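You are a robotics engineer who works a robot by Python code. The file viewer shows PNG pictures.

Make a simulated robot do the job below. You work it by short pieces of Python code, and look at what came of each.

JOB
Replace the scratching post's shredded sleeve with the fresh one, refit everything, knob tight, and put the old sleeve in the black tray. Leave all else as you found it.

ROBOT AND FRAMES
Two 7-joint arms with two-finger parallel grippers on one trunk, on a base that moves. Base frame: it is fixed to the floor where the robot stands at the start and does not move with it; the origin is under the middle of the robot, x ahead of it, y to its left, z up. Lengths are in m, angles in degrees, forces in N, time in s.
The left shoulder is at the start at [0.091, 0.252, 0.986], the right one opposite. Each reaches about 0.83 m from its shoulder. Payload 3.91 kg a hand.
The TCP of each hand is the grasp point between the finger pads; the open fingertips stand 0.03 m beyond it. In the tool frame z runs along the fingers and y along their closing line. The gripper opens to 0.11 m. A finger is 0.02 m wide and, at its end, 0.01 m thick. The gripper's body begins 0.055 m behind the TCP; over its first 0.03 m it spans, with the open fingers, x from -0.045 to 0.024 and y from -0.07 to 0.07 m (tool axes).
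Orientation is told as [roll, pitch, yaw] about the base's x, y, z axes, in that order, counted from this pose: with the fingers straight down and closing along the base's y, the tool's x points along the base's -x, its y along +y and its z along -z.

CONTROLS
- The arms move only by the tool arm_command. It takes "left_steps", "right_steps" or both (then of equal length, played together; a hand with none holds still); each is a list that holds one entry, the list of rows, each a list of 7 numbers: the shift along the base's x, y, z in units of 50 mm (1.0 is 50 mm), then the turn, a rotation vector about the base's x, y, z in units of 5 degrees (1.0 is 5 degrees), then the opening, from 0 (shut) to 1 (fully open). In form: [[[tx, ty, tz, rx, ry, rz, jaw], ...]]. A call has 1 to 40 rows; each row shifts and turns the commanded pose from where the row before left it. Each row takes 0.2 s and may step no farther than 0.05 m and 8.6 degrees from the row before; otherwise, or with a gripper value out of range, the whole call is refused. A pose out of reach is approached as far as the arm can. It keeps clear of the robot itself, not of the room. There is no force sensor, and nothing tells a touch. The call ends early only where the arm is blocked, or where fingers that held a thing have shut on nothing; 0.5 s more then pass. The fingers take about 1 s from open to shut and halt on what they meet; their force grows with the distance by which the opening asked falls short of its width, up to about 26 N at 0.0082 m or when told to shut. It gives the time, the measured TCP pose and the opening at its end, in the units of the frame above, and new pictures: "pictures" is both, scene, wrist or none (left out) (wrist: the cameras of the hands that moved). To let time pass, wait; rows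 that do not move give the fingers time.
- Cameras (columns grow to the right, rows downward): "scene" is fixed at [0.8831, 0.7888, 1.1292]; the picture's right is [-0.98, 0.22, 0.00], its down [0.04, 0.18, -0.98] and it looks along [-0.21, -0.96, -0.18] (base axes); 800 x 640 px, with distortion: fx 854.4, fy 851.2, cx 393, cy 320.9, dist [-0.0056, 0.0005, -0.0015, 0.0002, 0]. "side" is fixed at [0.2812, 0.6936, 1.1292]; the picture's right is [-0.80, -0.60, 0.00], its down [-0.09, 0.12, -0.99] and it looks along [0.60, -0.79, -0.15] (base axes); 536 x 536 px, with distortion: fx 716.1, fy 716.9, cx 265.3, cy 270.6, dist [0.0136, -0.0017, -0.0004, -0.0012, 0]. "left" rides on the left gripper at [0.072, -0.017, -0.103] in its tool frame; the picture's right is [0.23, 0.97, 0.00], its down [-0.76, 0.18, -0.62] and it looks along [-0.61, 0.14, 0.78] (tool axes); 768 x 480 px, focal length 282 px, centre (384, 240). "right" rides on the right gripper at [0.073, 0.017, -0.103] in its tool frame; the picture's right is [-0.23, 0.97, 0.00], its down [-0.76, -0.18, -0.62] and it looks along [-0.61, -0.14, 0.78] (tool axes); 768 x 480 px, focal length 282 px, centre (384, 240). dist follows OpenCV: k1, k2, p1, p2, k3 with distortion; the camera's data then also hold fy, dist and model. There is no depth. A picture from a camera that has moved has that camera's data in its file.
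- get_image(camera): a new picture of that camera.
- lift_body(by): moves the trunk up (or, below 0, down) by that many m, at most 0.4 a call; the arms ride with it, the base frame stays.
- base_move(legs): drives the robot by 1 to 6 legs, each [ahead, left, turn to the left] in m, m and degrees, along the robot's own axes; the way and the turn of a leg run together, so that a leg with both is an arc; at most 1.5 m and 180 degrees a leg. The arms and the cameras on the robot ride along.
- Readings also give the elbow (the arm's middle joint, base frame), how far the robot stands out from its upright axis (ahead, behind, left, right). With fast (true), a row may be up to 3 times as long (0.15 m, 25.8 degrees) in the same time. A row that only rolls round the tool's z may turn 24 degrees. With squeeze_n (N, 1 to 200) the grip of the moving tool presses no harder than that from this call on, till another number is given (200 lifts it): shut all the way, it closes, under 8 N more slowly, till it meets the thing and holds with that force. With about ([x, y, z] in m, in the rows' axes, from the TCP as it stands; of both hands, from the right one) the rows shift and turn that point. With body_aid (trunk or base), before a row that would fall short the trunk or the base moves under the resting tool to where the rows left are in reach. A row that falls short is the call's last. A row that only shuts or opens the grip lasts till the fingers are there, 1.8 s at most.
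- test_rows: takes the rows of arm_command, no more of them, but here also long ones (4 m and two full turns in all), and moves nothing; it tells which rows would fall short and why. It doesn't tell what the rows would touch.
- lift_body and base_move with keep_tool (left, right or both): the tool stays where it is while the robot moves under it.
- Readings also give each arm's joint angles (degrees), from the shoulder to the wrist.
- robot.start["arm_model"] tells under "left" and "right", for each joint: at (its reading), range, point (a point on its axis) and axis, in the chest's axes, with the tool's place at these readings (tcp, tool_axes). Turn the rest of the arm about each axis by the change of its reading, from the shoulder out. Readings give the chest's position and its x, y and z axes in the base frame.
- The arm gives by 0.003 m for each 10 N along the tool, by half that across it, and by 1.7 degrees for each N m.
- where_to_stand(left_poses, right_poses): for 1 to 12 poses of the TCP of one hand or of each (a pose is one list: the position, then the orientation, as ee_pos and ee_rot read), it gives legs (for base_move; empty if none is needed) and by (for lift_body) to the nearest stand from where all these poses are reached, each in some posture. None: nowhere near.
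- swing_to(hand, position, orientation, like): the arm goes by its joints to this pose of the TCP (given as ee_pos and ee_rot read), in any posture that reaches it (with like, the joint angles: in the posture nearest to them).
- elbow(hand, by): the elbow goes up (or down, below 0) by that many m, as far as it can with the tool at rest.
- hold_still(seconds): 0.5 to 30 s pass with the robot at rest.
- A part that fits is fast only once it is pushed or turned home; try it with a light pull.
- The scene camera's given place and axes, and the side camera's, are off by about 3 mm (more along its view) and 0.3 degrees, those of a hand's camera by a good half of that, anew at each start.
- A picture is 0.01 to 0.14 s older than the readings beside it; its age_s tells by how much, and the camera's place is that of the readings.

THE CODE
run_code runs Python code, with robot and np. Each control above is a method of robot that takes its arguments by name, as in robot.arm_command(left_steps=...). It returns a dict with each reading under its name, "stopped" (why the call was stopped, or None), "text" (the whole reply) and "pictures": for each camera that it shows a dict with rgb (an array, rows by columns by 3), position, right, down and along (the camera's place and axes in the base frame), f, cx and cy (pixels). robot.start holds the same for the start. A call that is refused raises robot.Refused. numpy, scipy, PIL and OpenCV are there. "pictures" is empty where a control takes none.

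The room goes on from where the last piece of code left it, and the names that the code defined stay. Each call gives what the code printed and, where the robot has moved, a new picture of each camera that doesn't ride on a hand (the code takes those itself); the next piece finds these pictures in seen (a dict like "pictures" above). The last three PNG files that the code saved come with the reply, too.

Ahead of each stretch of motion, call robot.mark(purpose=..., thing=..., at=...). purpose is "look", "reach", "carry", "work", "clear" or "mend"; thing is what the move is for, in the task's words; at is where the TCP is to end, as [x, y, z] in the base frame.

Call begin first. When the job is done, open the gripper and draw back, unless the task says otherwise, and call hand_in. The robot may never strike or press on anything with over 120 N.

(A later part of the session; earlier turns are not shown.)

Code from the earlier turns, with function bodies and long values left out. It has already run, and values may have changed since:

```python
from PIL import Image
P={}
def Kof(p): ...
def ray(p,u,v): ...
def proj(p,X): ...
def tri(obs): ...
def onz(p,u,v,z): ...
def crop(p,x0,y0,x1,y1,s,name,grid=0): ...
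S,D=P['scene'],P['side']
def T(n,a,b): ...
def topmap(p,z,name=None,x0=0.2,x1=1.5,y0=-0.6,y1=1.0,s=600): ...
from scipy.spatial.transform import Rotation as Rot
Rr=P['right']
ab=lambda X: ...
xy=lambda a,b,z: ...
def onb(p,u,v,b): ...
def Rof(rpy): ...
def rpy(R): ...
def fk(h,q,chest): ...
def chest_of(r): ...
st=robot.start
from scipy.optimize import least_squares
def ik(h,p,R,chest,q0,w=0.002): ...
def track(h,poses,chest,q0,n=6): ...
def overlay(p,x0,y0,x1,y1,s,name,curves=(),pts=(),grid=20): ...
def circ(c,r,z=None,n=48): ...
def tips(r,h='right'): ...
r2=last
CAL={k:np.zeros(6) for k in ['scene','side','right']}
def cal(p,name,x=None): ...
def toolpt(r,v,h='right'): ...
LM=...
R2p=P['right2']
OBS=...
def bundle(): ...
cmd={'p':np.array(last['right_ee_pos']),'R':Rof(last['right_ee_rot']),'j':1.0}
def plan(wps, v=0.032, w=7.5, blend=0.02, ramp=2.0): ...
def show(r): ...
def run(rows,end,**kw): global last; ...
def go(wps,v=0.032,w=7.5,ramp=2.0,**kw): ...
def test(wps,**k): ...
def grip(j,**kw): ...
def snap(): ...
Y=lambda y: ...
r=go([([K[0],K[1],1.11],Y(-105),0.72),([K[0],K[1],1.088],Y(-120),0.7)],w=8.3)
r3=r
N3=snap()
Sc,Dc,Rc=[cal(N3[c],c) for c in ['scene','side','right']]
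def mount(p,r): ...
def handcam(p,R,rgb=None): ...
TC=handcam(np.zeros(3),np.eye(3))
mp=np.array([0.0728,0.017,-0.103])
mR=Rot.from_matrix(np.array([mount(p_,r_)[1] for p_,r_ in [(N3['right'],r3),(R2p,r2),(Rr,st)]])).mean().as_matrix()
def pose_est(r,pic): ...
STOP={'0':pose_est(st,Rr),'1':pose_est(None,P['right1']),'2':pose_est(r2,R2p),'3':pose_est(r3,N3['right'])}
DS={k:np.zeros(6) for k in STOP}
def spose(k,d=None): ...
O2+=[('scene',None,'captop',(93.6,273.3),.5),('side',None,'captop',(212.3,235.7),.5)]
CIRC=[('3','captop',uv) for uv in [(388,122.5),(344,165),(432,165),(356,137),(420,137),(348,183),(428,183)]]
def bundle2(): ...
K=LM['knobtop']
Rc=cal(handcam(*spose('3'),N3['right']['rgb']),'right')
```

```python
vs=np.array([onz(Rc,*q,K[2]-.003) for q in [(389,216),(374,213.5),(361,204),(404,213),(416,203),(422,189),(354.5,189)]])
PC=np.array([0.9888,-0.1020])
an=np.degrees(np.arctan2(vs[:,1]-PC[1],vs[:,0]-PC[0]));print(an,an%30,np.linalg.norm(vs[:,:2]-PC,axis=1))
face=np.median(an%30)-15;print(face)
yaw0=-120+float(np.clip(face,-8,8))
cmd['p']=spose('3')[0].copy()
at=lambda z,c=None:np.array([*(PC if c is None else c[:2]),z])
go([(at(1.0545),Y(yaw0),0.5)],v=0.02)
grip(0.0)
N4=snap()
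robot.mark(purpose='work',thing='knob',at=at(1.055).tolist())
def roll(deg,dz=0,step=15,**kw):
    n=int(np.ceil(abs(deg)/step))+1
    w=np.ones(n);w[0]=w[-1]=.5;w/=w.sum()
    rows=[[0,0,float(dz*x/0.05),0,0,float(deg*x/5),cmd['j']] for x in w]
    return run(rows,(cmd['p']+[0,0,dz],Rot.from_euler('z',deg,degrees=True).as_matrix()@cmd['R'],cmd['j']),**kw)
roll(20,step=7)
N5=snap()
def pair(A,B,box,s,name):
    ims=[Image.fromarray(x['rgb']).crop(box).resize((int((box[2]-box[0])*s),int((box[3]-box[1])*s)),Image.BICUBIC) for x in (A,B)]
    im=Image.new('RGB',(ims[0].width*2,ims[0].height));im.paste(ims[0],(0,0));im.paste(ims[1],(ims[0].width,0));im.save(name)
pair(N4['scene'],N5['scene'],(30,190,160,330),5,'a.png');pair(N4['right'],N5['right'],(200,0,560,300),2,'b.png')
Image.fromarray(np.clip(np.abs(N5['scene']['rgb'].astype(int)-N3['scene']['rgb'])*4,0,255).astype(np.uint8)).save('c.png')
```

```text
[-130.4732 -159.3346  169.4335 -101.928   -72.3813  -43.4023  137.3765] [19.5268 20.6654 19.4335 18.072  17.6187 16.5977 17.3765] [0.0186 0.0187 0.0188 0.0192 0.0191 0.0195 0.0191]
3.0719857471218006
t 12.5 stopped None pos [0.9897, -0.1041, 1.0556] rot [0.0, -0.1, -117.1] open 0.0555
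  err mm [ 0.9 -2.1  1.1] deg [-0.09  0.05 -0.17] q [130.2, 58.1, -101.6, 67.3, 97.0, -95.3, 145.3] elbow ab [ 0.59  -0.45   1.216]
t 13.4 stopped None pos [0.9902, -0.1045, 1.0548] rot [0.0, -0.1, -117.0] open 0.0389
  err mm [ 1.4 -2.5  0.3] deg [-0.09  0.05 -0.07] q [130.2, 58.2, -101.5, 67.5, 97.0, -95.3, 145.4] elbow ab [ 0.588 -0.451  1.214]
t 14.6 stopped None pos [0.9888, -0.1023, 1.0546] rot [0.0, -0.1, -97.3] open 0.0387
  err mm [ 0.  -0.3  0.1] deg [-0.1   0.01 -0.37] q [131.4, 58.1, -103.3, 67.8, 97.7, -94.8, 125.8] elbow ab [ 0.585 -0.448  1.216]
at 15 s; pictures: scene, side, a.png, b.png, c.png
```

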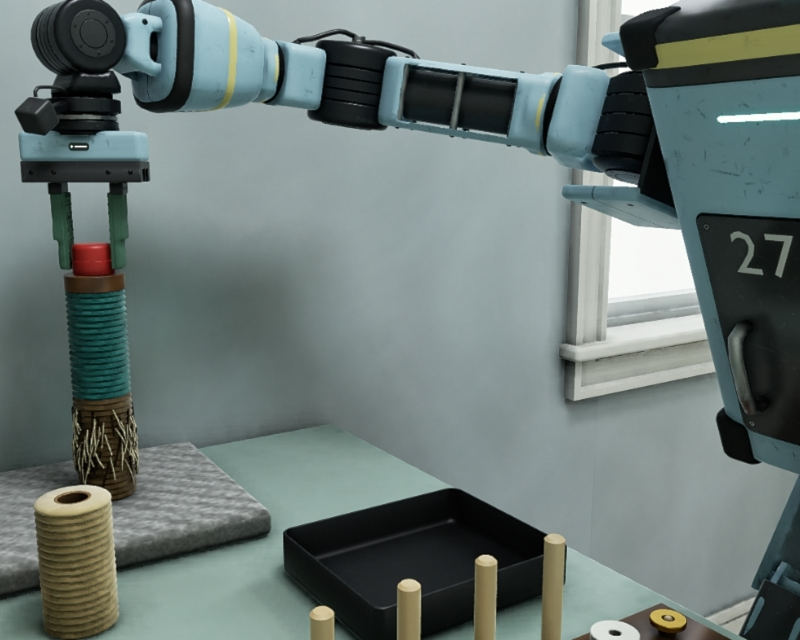

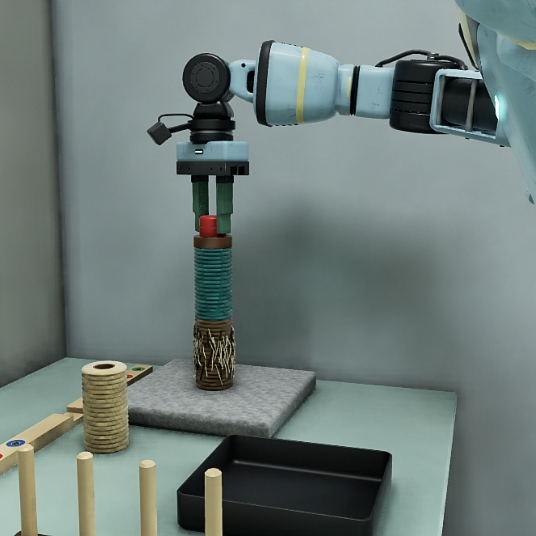

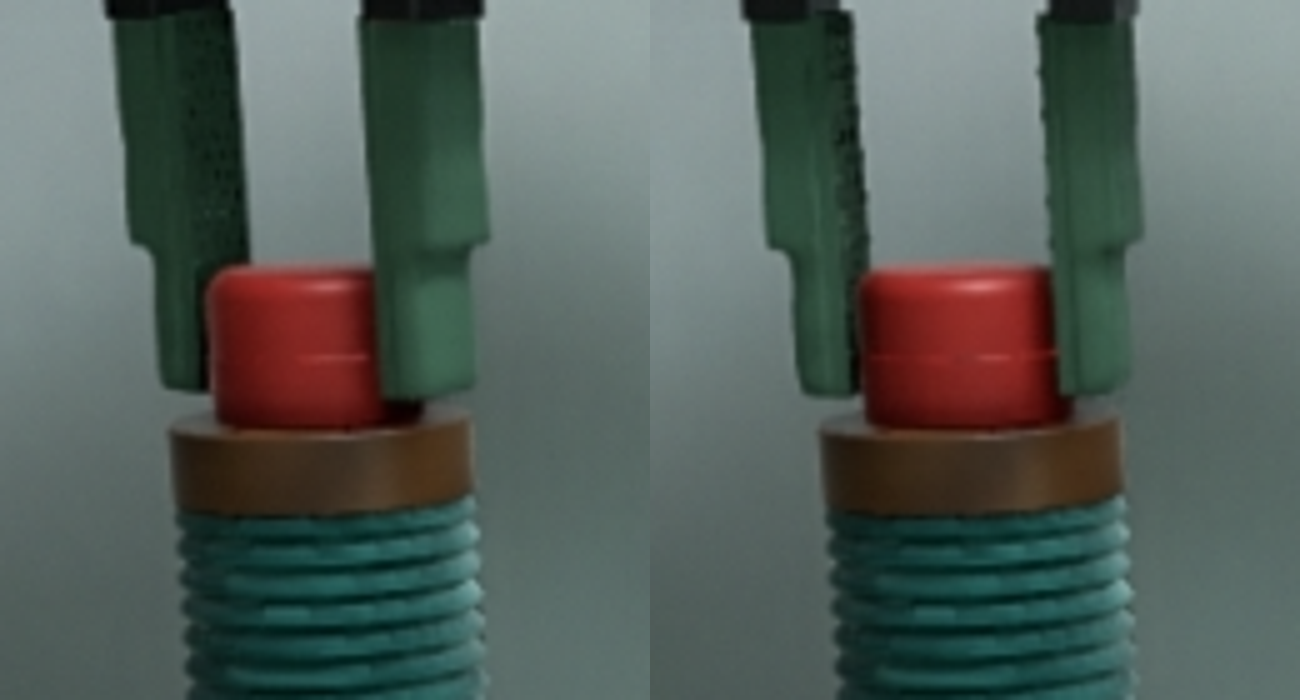

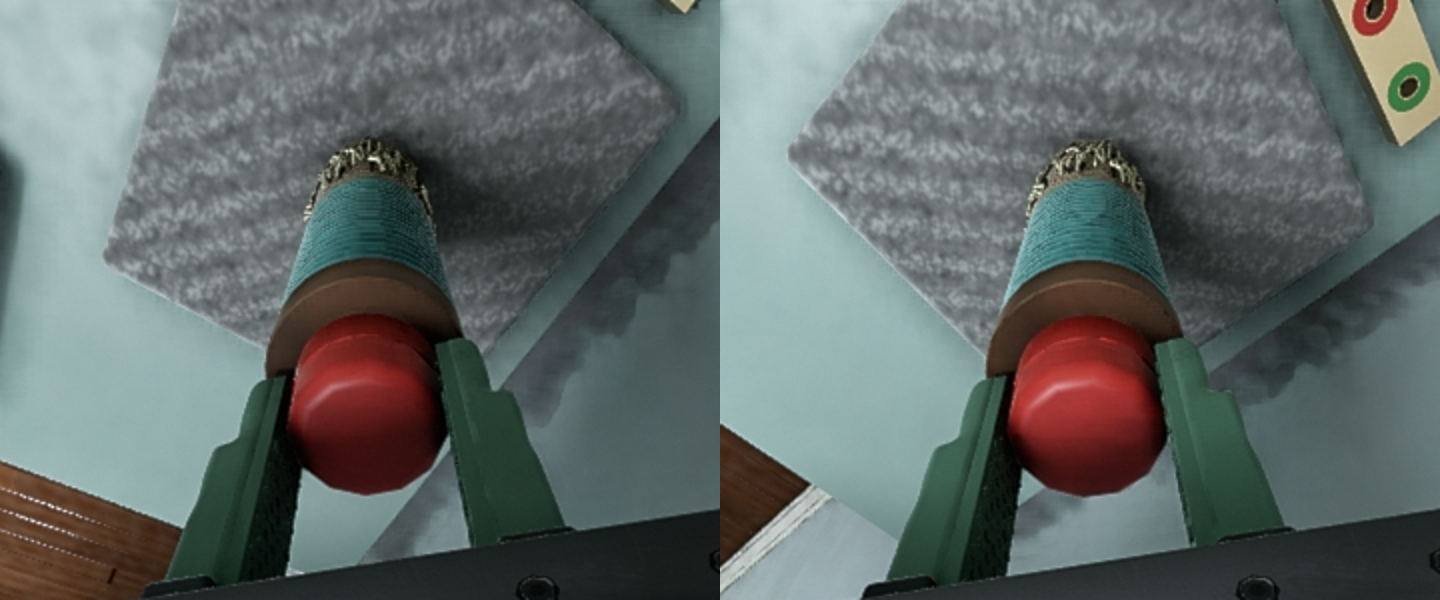

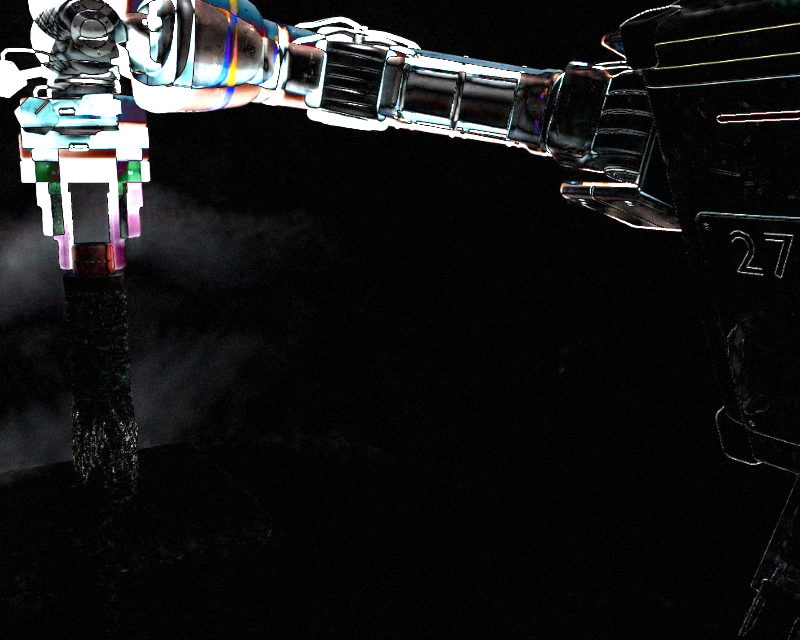

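```python
roll(180,dz=0.002,step=18)
N6=snap()
def knobtop(N):
    a=N['scene']['rgb'].astype(float);red=(a[...,0]-a[...,1])[:,84:101].mean(1)
    i=np.where(red[150:300]>25)[0][0]+150
    g=a[:,84:101,1].mean(1)
    return round(i-1+(25-red[i-1])/(red[i]-red[i-1]),2)
print([knobtop(n) for n in (N3,N4,N5,N6)])
pair(N5['scene'],N6['scene'],(30,190,160,330),5,'a.png');pair(N5['right'],N6['right'],(200,0,560,300),2,'b.png')
def diff(N,M=N3,name='c.png'): Image.fromarray(np.clip(np.abs(N['scene']['rgb'].astype(int)-M['scene']['rgb'])*4,0,255).astype(np.uint8)).crop((0,150,400,640)).save(name)
diff(N6)
```

```text
t 17.1 stopped None pos [0.9891, -0.1041, 1.0552] rot [0.0, 0.3, 83.3] open 0.0387
  err mm [ 0.3 -2.1 -1.3] deg [-0.3   0.04  0.23] q [128.0, 58.3, -97.9, 67.5, 95.1, -96.6, -54.7] elbow ab [ 0.585 -0.453  1.207]
[np.float64(241.88), np.float64(242.42), np.float64(242.04), np.float64(241.49)]
at 17 s; pictures: scene, side, a.png, b.png, c.png
```

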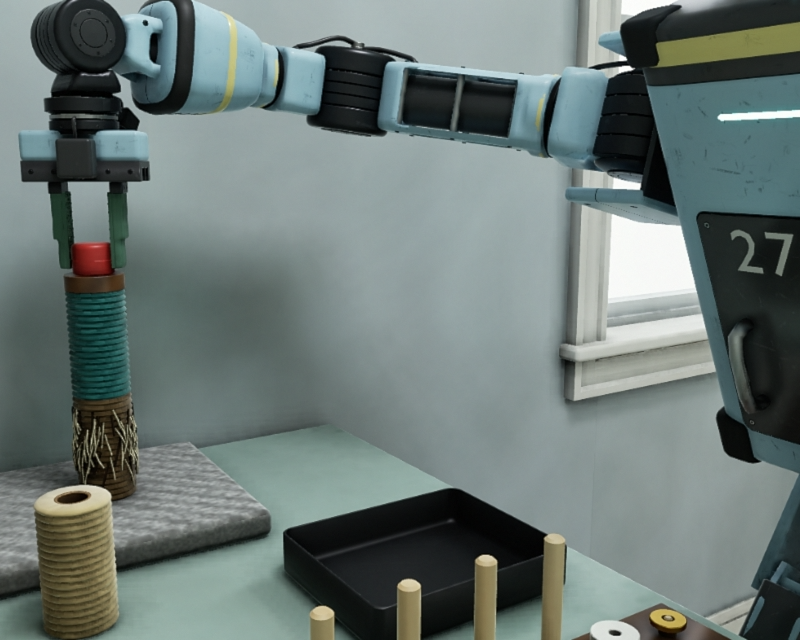

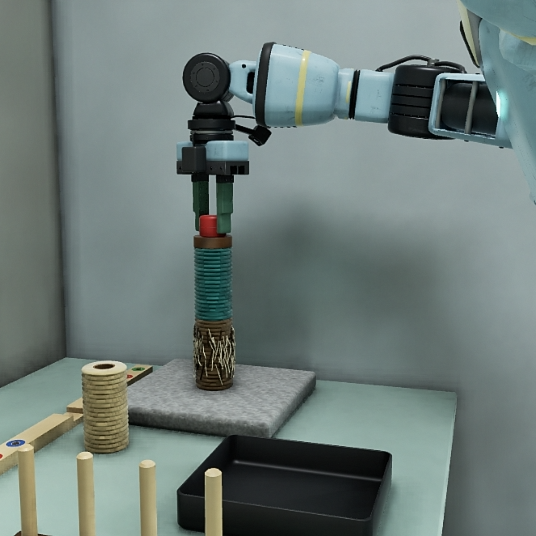

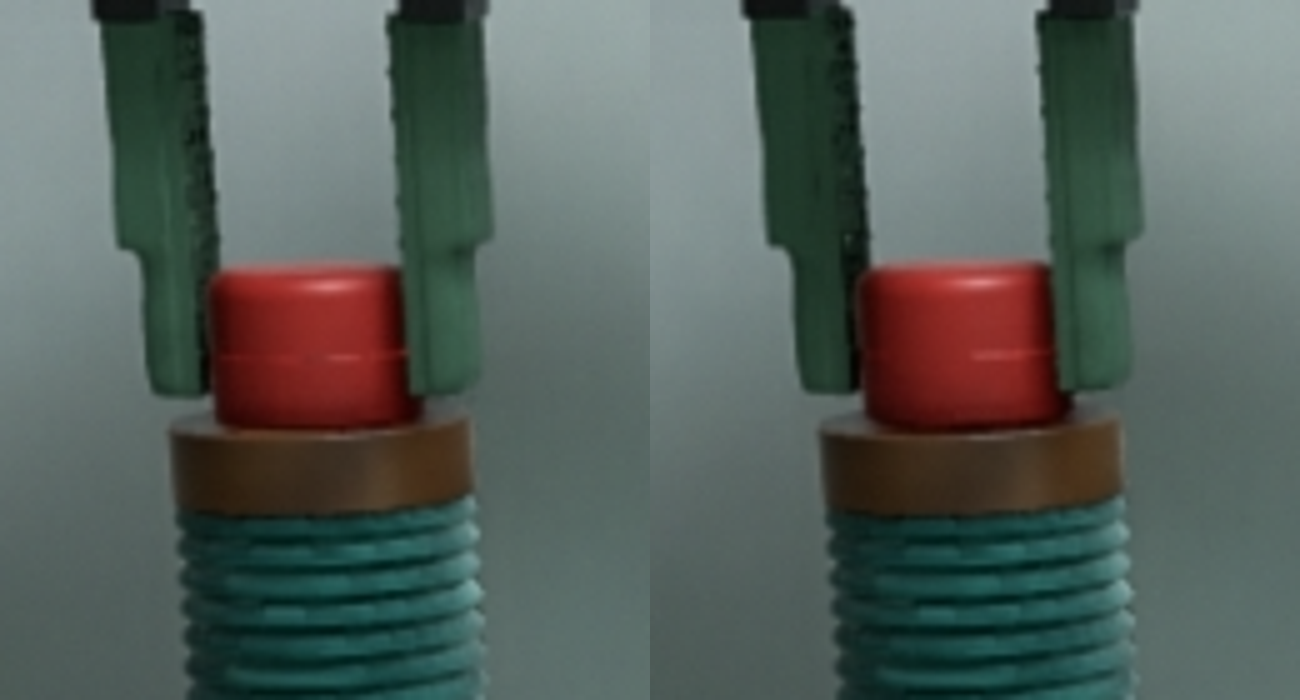

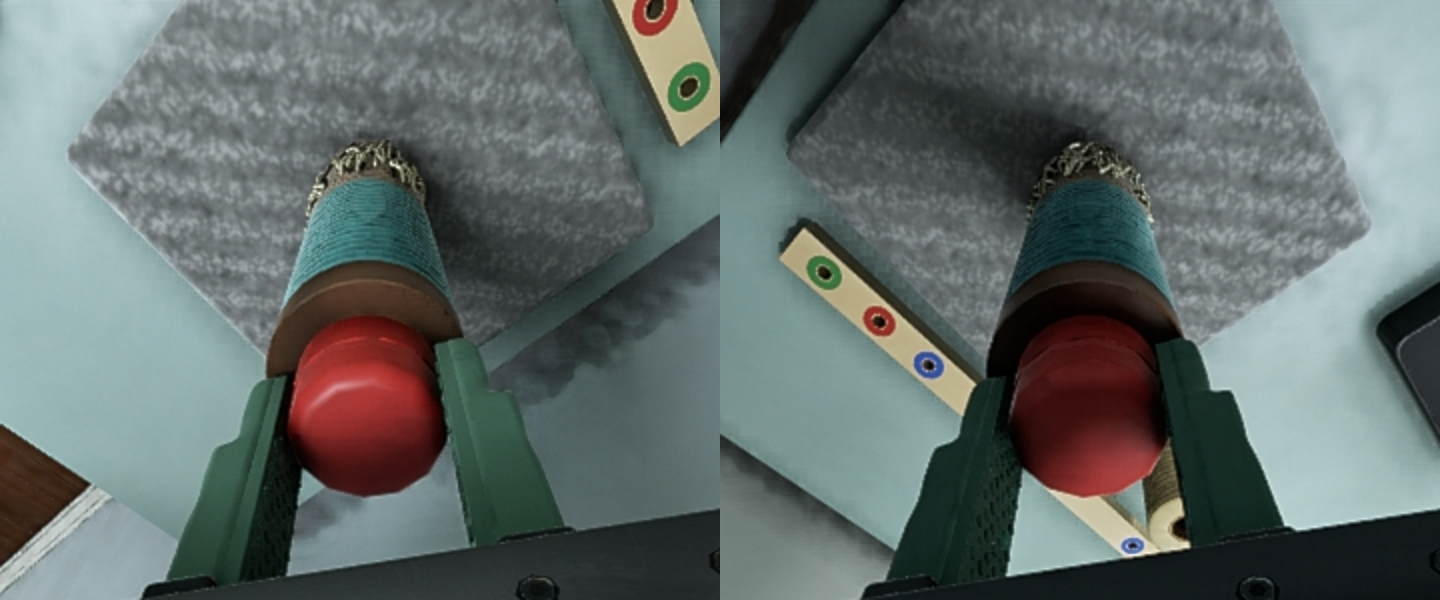

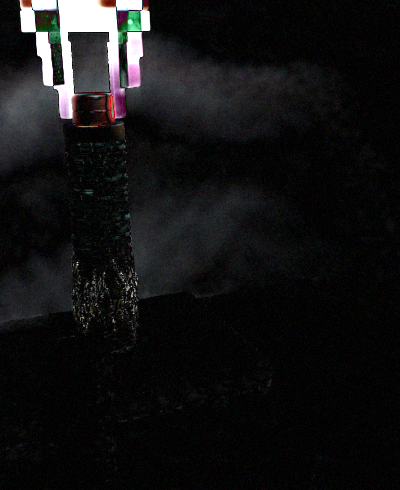

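```python
roll(108,dz=0.0003,step=18)
N7=snap()
pair(N6['scene'],N7['scene'],(30,190,160,330),5,'a.png');pair(N6['side'],N7['side'],(170,170,260,270),7,'b.png')
diff(N7)
```

```text
t 18.8 stopped None pos [0.9891, -0.1039, 1.0556] rot [-0.1, 0.2, -169.1] open 0.0387
  err mm [ 0.3 -1.9 -1.2] deg [ 0.14 -0.18 -0.17] q [127.7, 58.8, -95.8, 68.2, 94.2, -97.5, -162.0] elbow ab [ 0.587 -0.452  1.201]
at 19 s; pictures: scene, side, a.png, b.png, c.png
```

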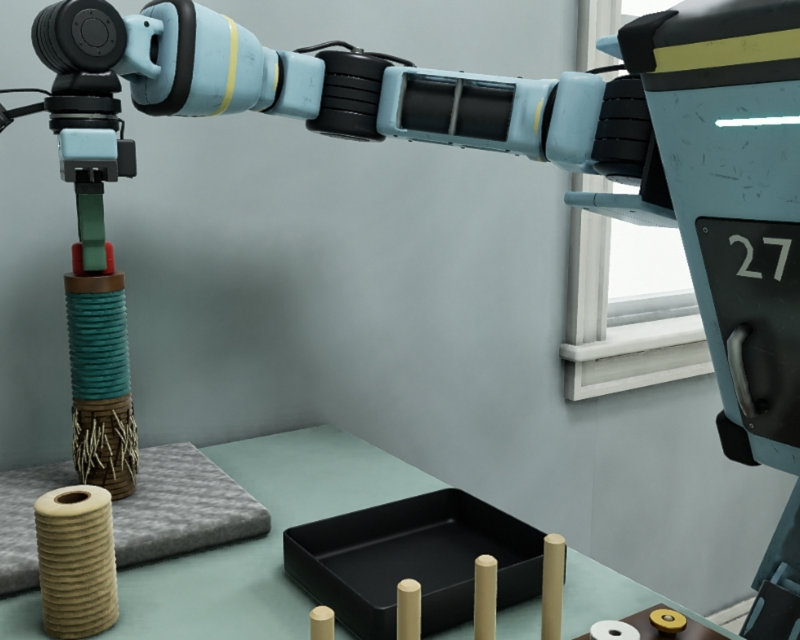

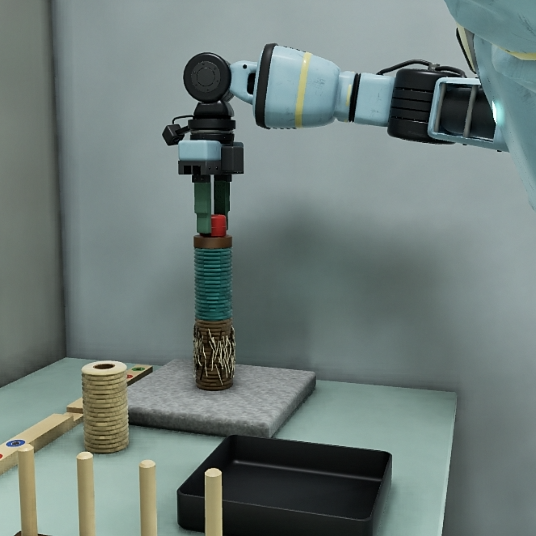

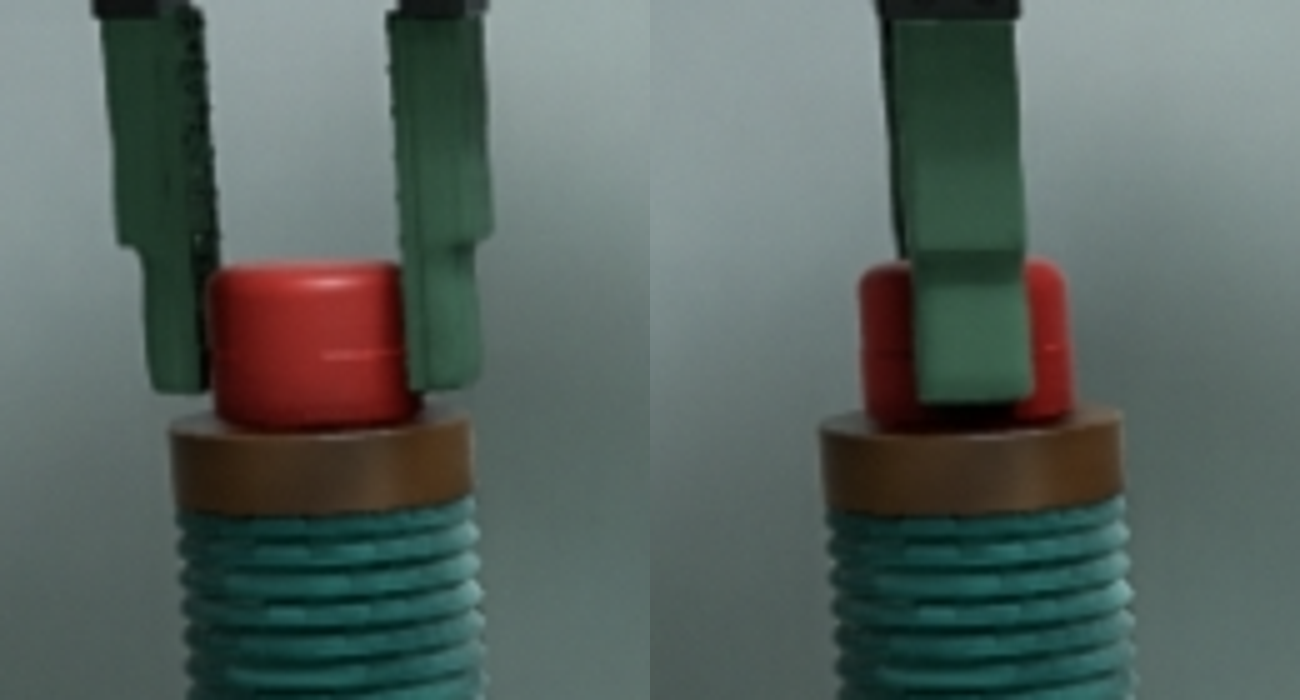

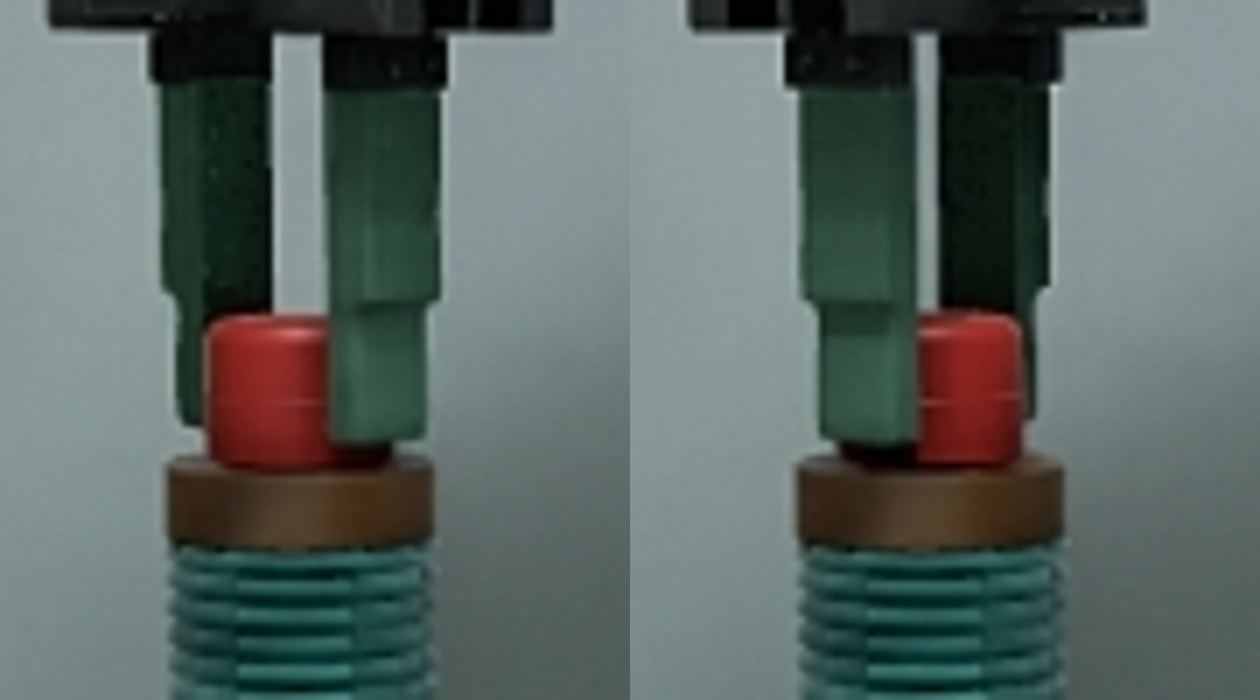

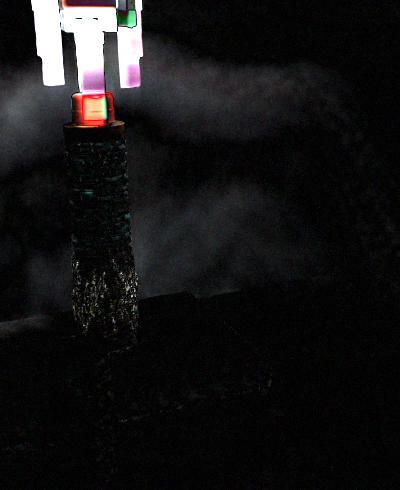

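```python
def redcy(N,cam='scene'):
    a=N[cam]['rgb'].astype(float);m=np.clip((a[...,0]-1.5*a[...,1])/20,0,1)
    box=(60,130,120,300) if cam=='scene' else (190,235,120,250)
    m=m[box[2]:box[3],box[0]:box[1]];yy,xx=np.mgrid[box[2]:box[3],box[0]:box[1]]
    return np.round([(m*xx).sum()/m.sum(),(m*yy).sum()/m.sum()],2)
run([[0,0,0.03,0,0,0,0]],(cmd['p']+[0,0,.0015],cmd['R'],0))
N8=snap()
print([(redcy(n),redcy(n,'side')) for n in (N3,N5,N6,N7,N8)])
pair(N7['scene'],N8['scene'],(30,190,160,330),5,'a.png')
diff(N8)
```

```text
t 19.2 stopped None pos [0.9892, -0.104, 1.0556] rot [-0.1, 0.1, -169.0] open 0.0387
  err mm [ 0.4 -2.  -2.7] deg [ 0.12 -0.08 -0.07] q [127.7, 58.7, -95.8, 68.0, 94.3, -97.6, -162.1] elbow ab [ 0.587 -0.451  1.202]
[(array([ 92.71, 259.7 ]), array([212.25, 226.59])), (array([ 91.49, 259.8 ]), array([208.32, 226.63])), (array([ 91.46, 259.43]), array([208.63, 226.32])), (array([ 92.22, 260.95]), array([217.78, 225.79])), (array([ 91.86, 260.86]), array([217.88, 225.78]))]
at 19 s; pictures: scene, side, a.png, c.png
```

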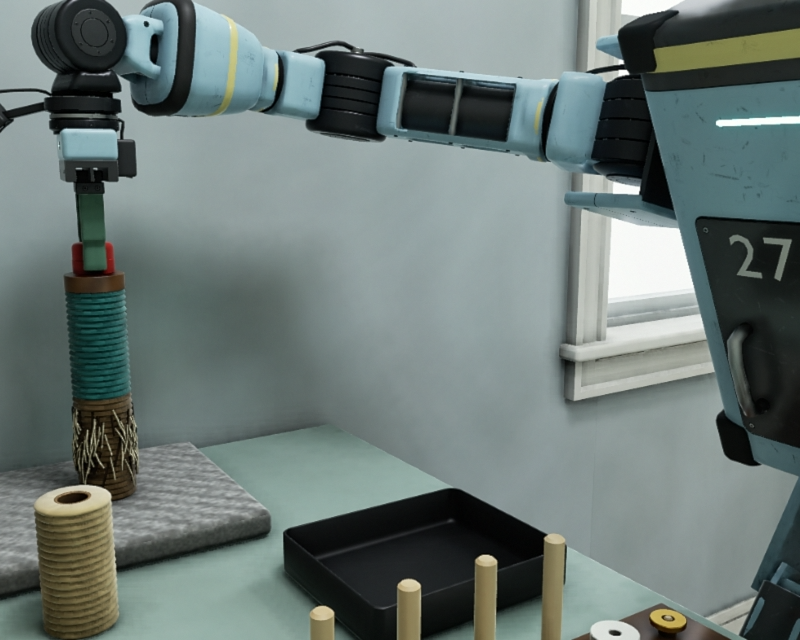

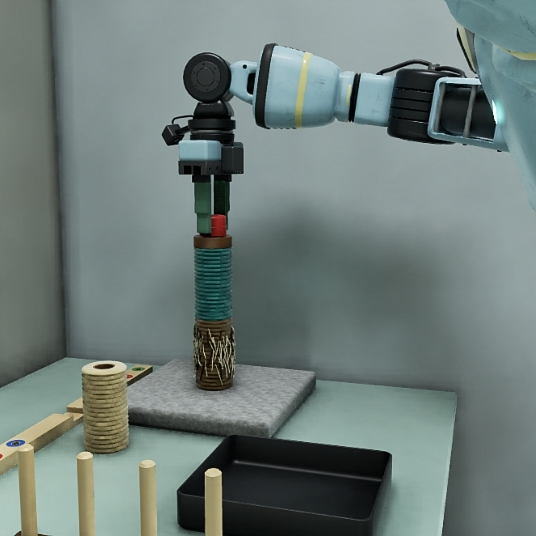

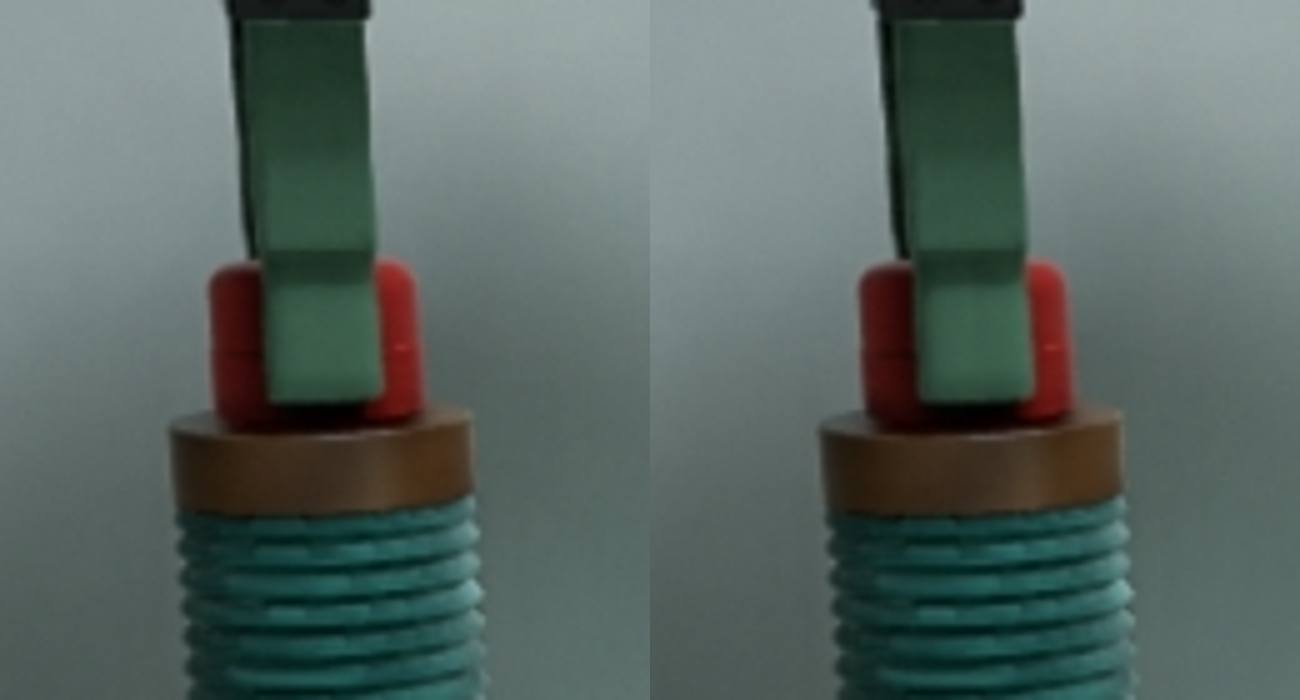

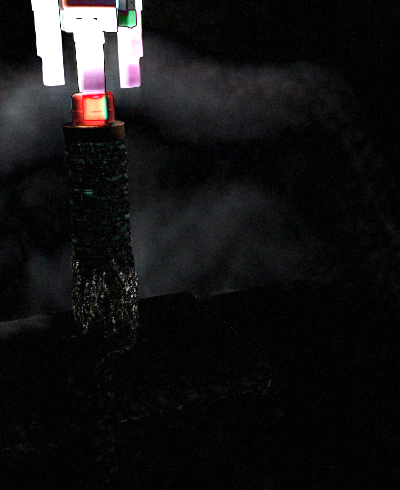

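```python
r=grip(0.5)
dz=1.0556-r['right_ee_pos'][2]
cumul=dz<-0.0014
print('cumulative',cumul)
if not cumul: cmd['p'][2]=1.0556
roll(-300,dz=(1.0556-cmd['p'][2]),step=22)
N9=snap()
pair(N8['scene'],N9['scene'],(30,190,160,330),5,'a.png');pair(N4['right'],N9['right'],(280,100,480,300),3.5,'b.png')
print([(redcy(n),redcy(n,'side')) for n in (N3,N9)],knobtop(N9))
```

```text
t 19.9 stopped None pos [0.9885, -0.1043, 1.0587] rot [0.0, 0.1, -169.0] open 0.0554
  err mm [-0.3 -2.3  0.4] deg [ 0.02 -0.1  -0.07] q [127.8, 58.6, -95.7, 67.8, 94.3, -97.8, -162.4] elbow ab [ 0.586 -0.454  1.206]
cumulative True
t 23.3 stopped None pos [0.9889, -0.1032, 1.0551] rot [0.1, 0.0, -109.3] open 0.0554
  err mm [ 0.1 -1.2 -0.5] deg [-0.03 -0.09 -0.37] q [131.9, 58.2, -103.9, 67.9, 98.1, -94.6, 137.8] elbow ab [ 0.585 -0.45   1.215]
[(array([ 92.71, 259.7 ]), array([212.25, 226.59])), (array([ 92.11, 259.22]), array([208.41, 226.24]))] 241.16
at 23 s; pictures: scene, side, a.png, b.png
```

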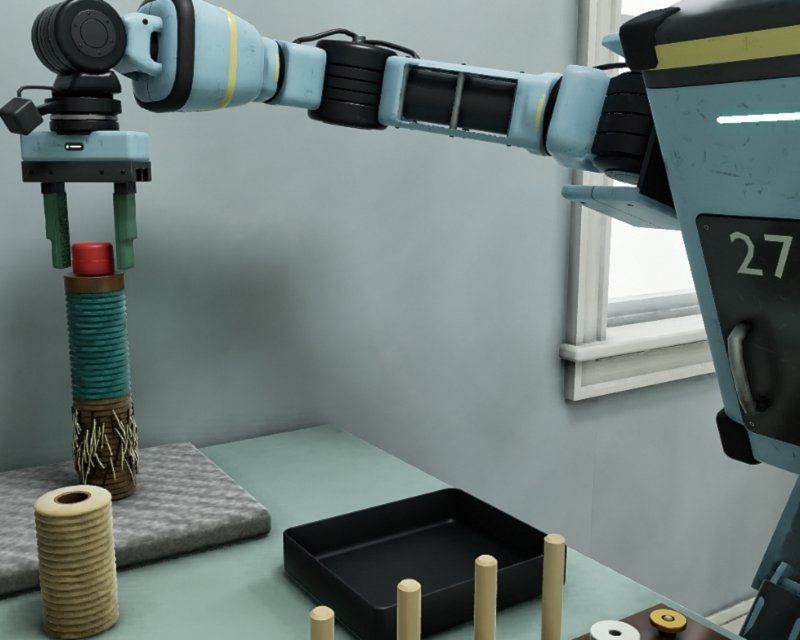

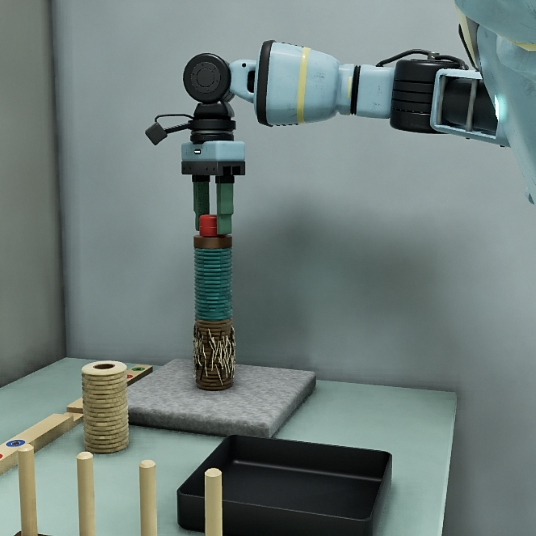

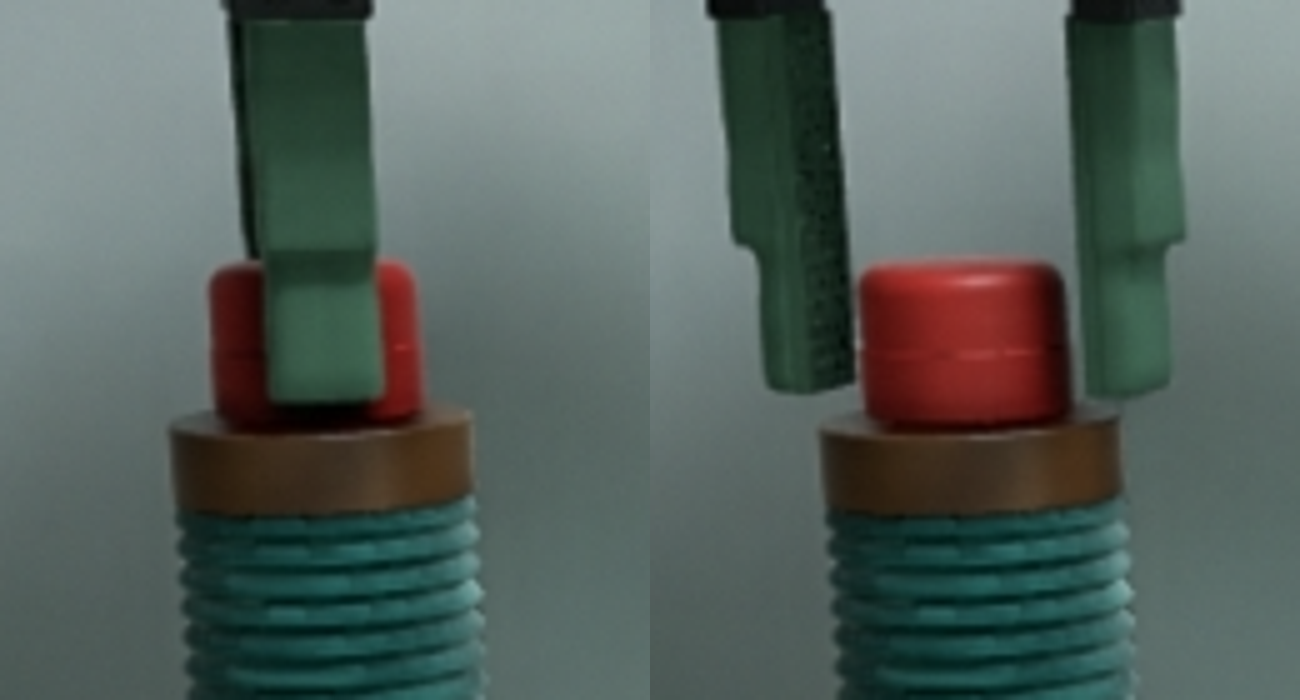

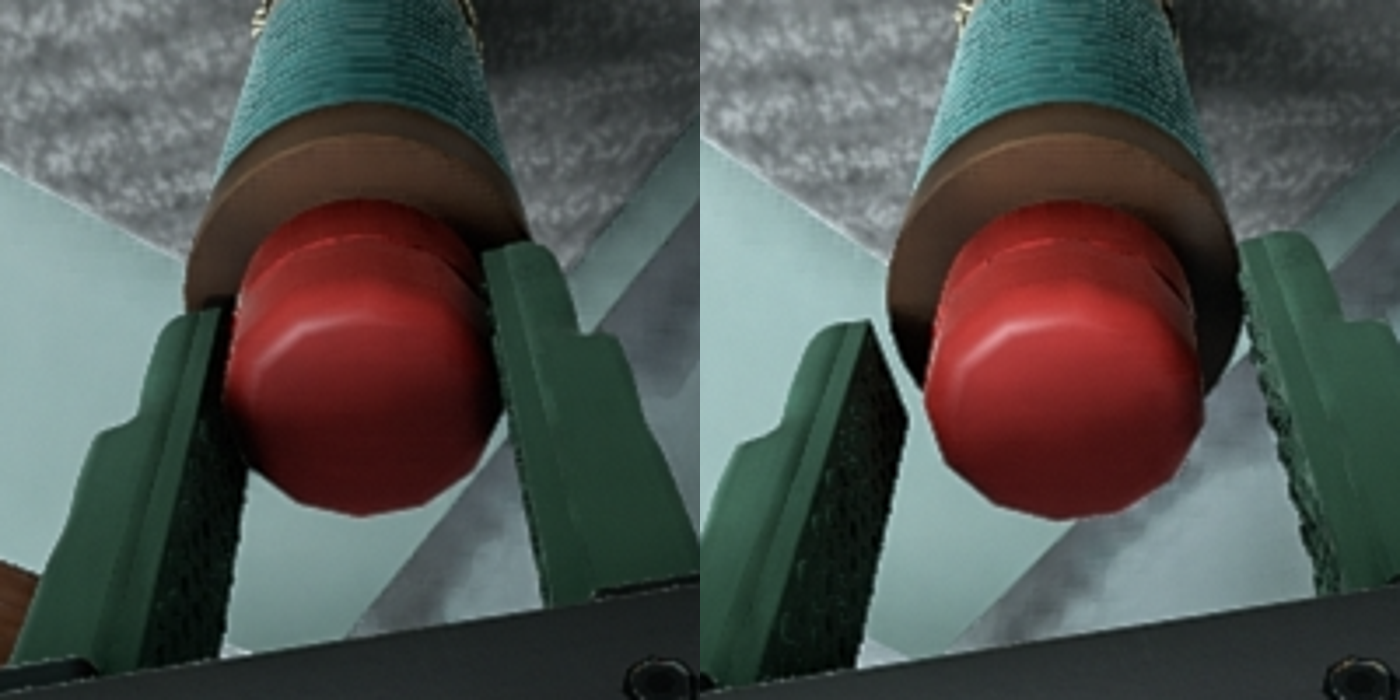

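```python
grip(0.0)
roll(150,dz=0.003,step=20)
N10=snap();k=knobtop(N10);print(k,redcy(N10),redcy(N10,'side'))
pair(N9['scene'],N10['scene'],(30,190,160,330),5,'a.png');pair(N3['side'],N10['side'],(170,170,260,270),7,'b.png')
```

```text
t 24.2 stopped None pos [0.9893, -0.1034, 1.0552] rot [-0.1, 0.0, -109.1] open 0.0389
  err mm [ 0.5 -1.4 -0.4] deg [ 0.03  0.09 -0.17] q [131.8, 58.2, -103.7, 67.9, 98.0, -94.6, 137.6] elbow ab [ 0.585 -0.45   1.215]
t 26.5 stopped None pos [0.9898, -0.1028, 1.0547] rot [0.1, 0.2, 41.1] open 0.0389
  err mm [ 1.  -0.8 -3.9] deg [-0.06  0.22  0.03] q [129.4, 58.3, -99.6, 67.8, 96.1, -96.2, -12.3] elbow ab [ 0.588 -0.455  1.21 ]
243.91 [ 84.85 259.76] [213.08 226.6 ]
at 26 s; pictures: scene, side, a.png, b.png
```

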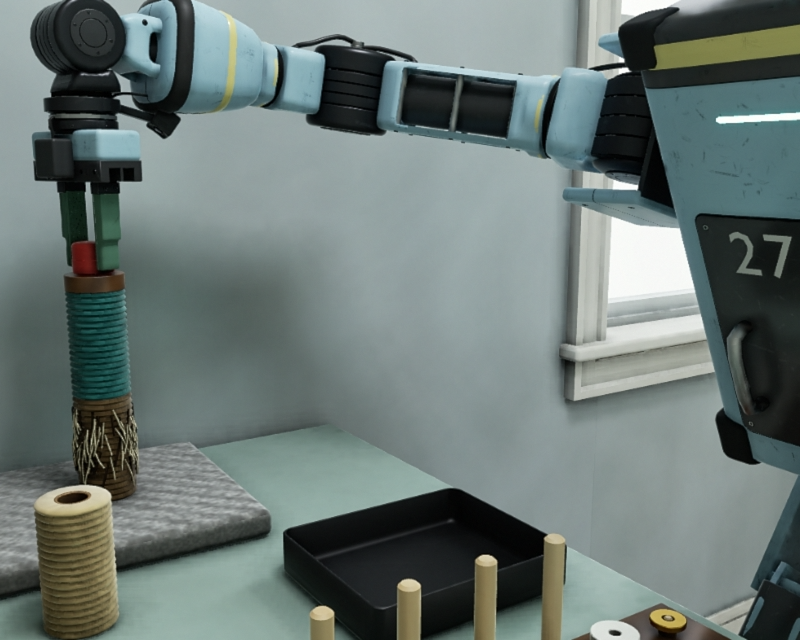

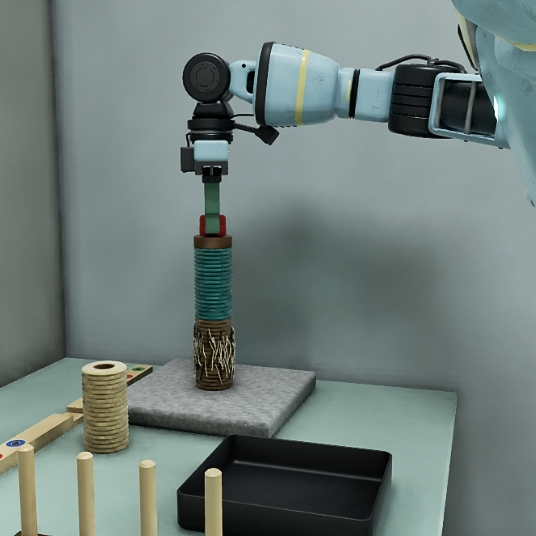

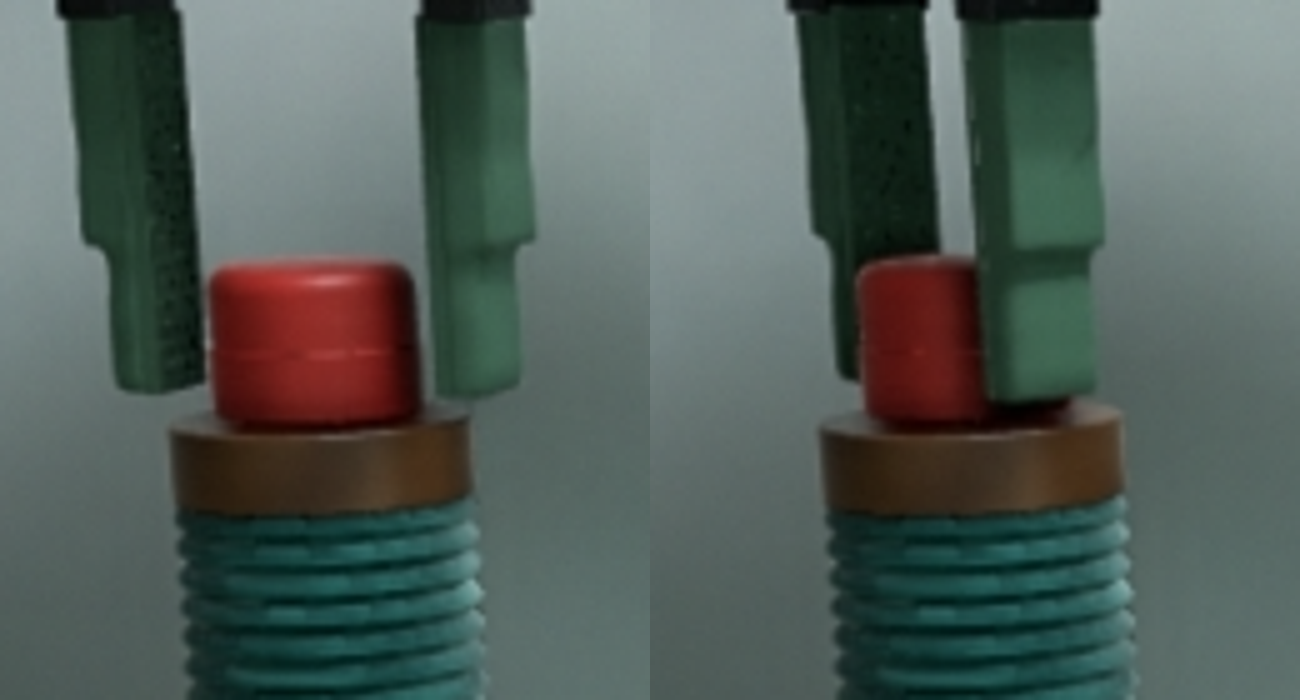

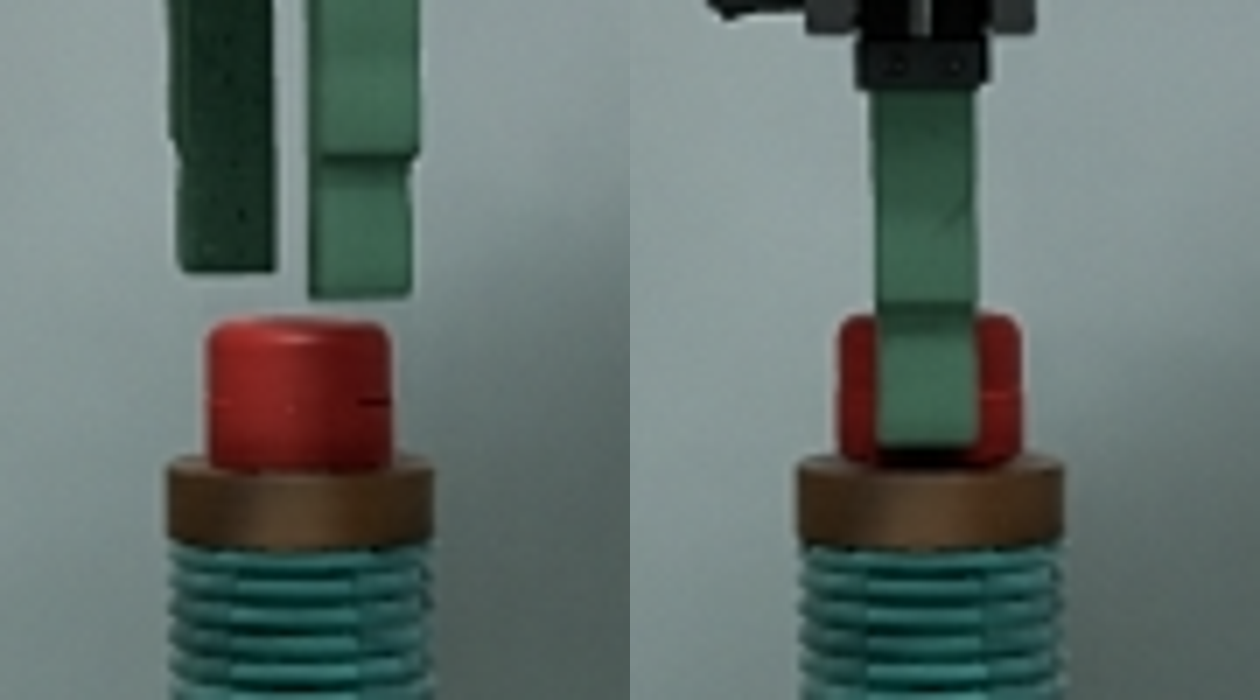

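```python
roll(150,dz=0.0003,step=20)
N11=snap();print(redcy(N11),redcy(N11,'side'))
pair(N8['scene'],N11['scene'],(30,190,160,330),5,'a.png');pair(N8['side'],N11['side'],(170,170,260,270),7,'b.png');diff(N11)
```

```text
t 28.7 stopped None pos [0.9894, -0.1041, 1.0571] rot [0.1, -0.2, -168.7] open 0.0389
  err mm [ 0.6 -2.1 -1.8] deg [-0.14  0.18  0.23] q [127.6, 58.3, -97.3, 67.5, 94.9, -96.9, -162.7] elbow ab [ 0.59  -0.451  1.206]
[ 91.06 259.7 ] [218.16 224.87]
at 29 s; pictures: scene, side, a.png, b.png, c.png
```

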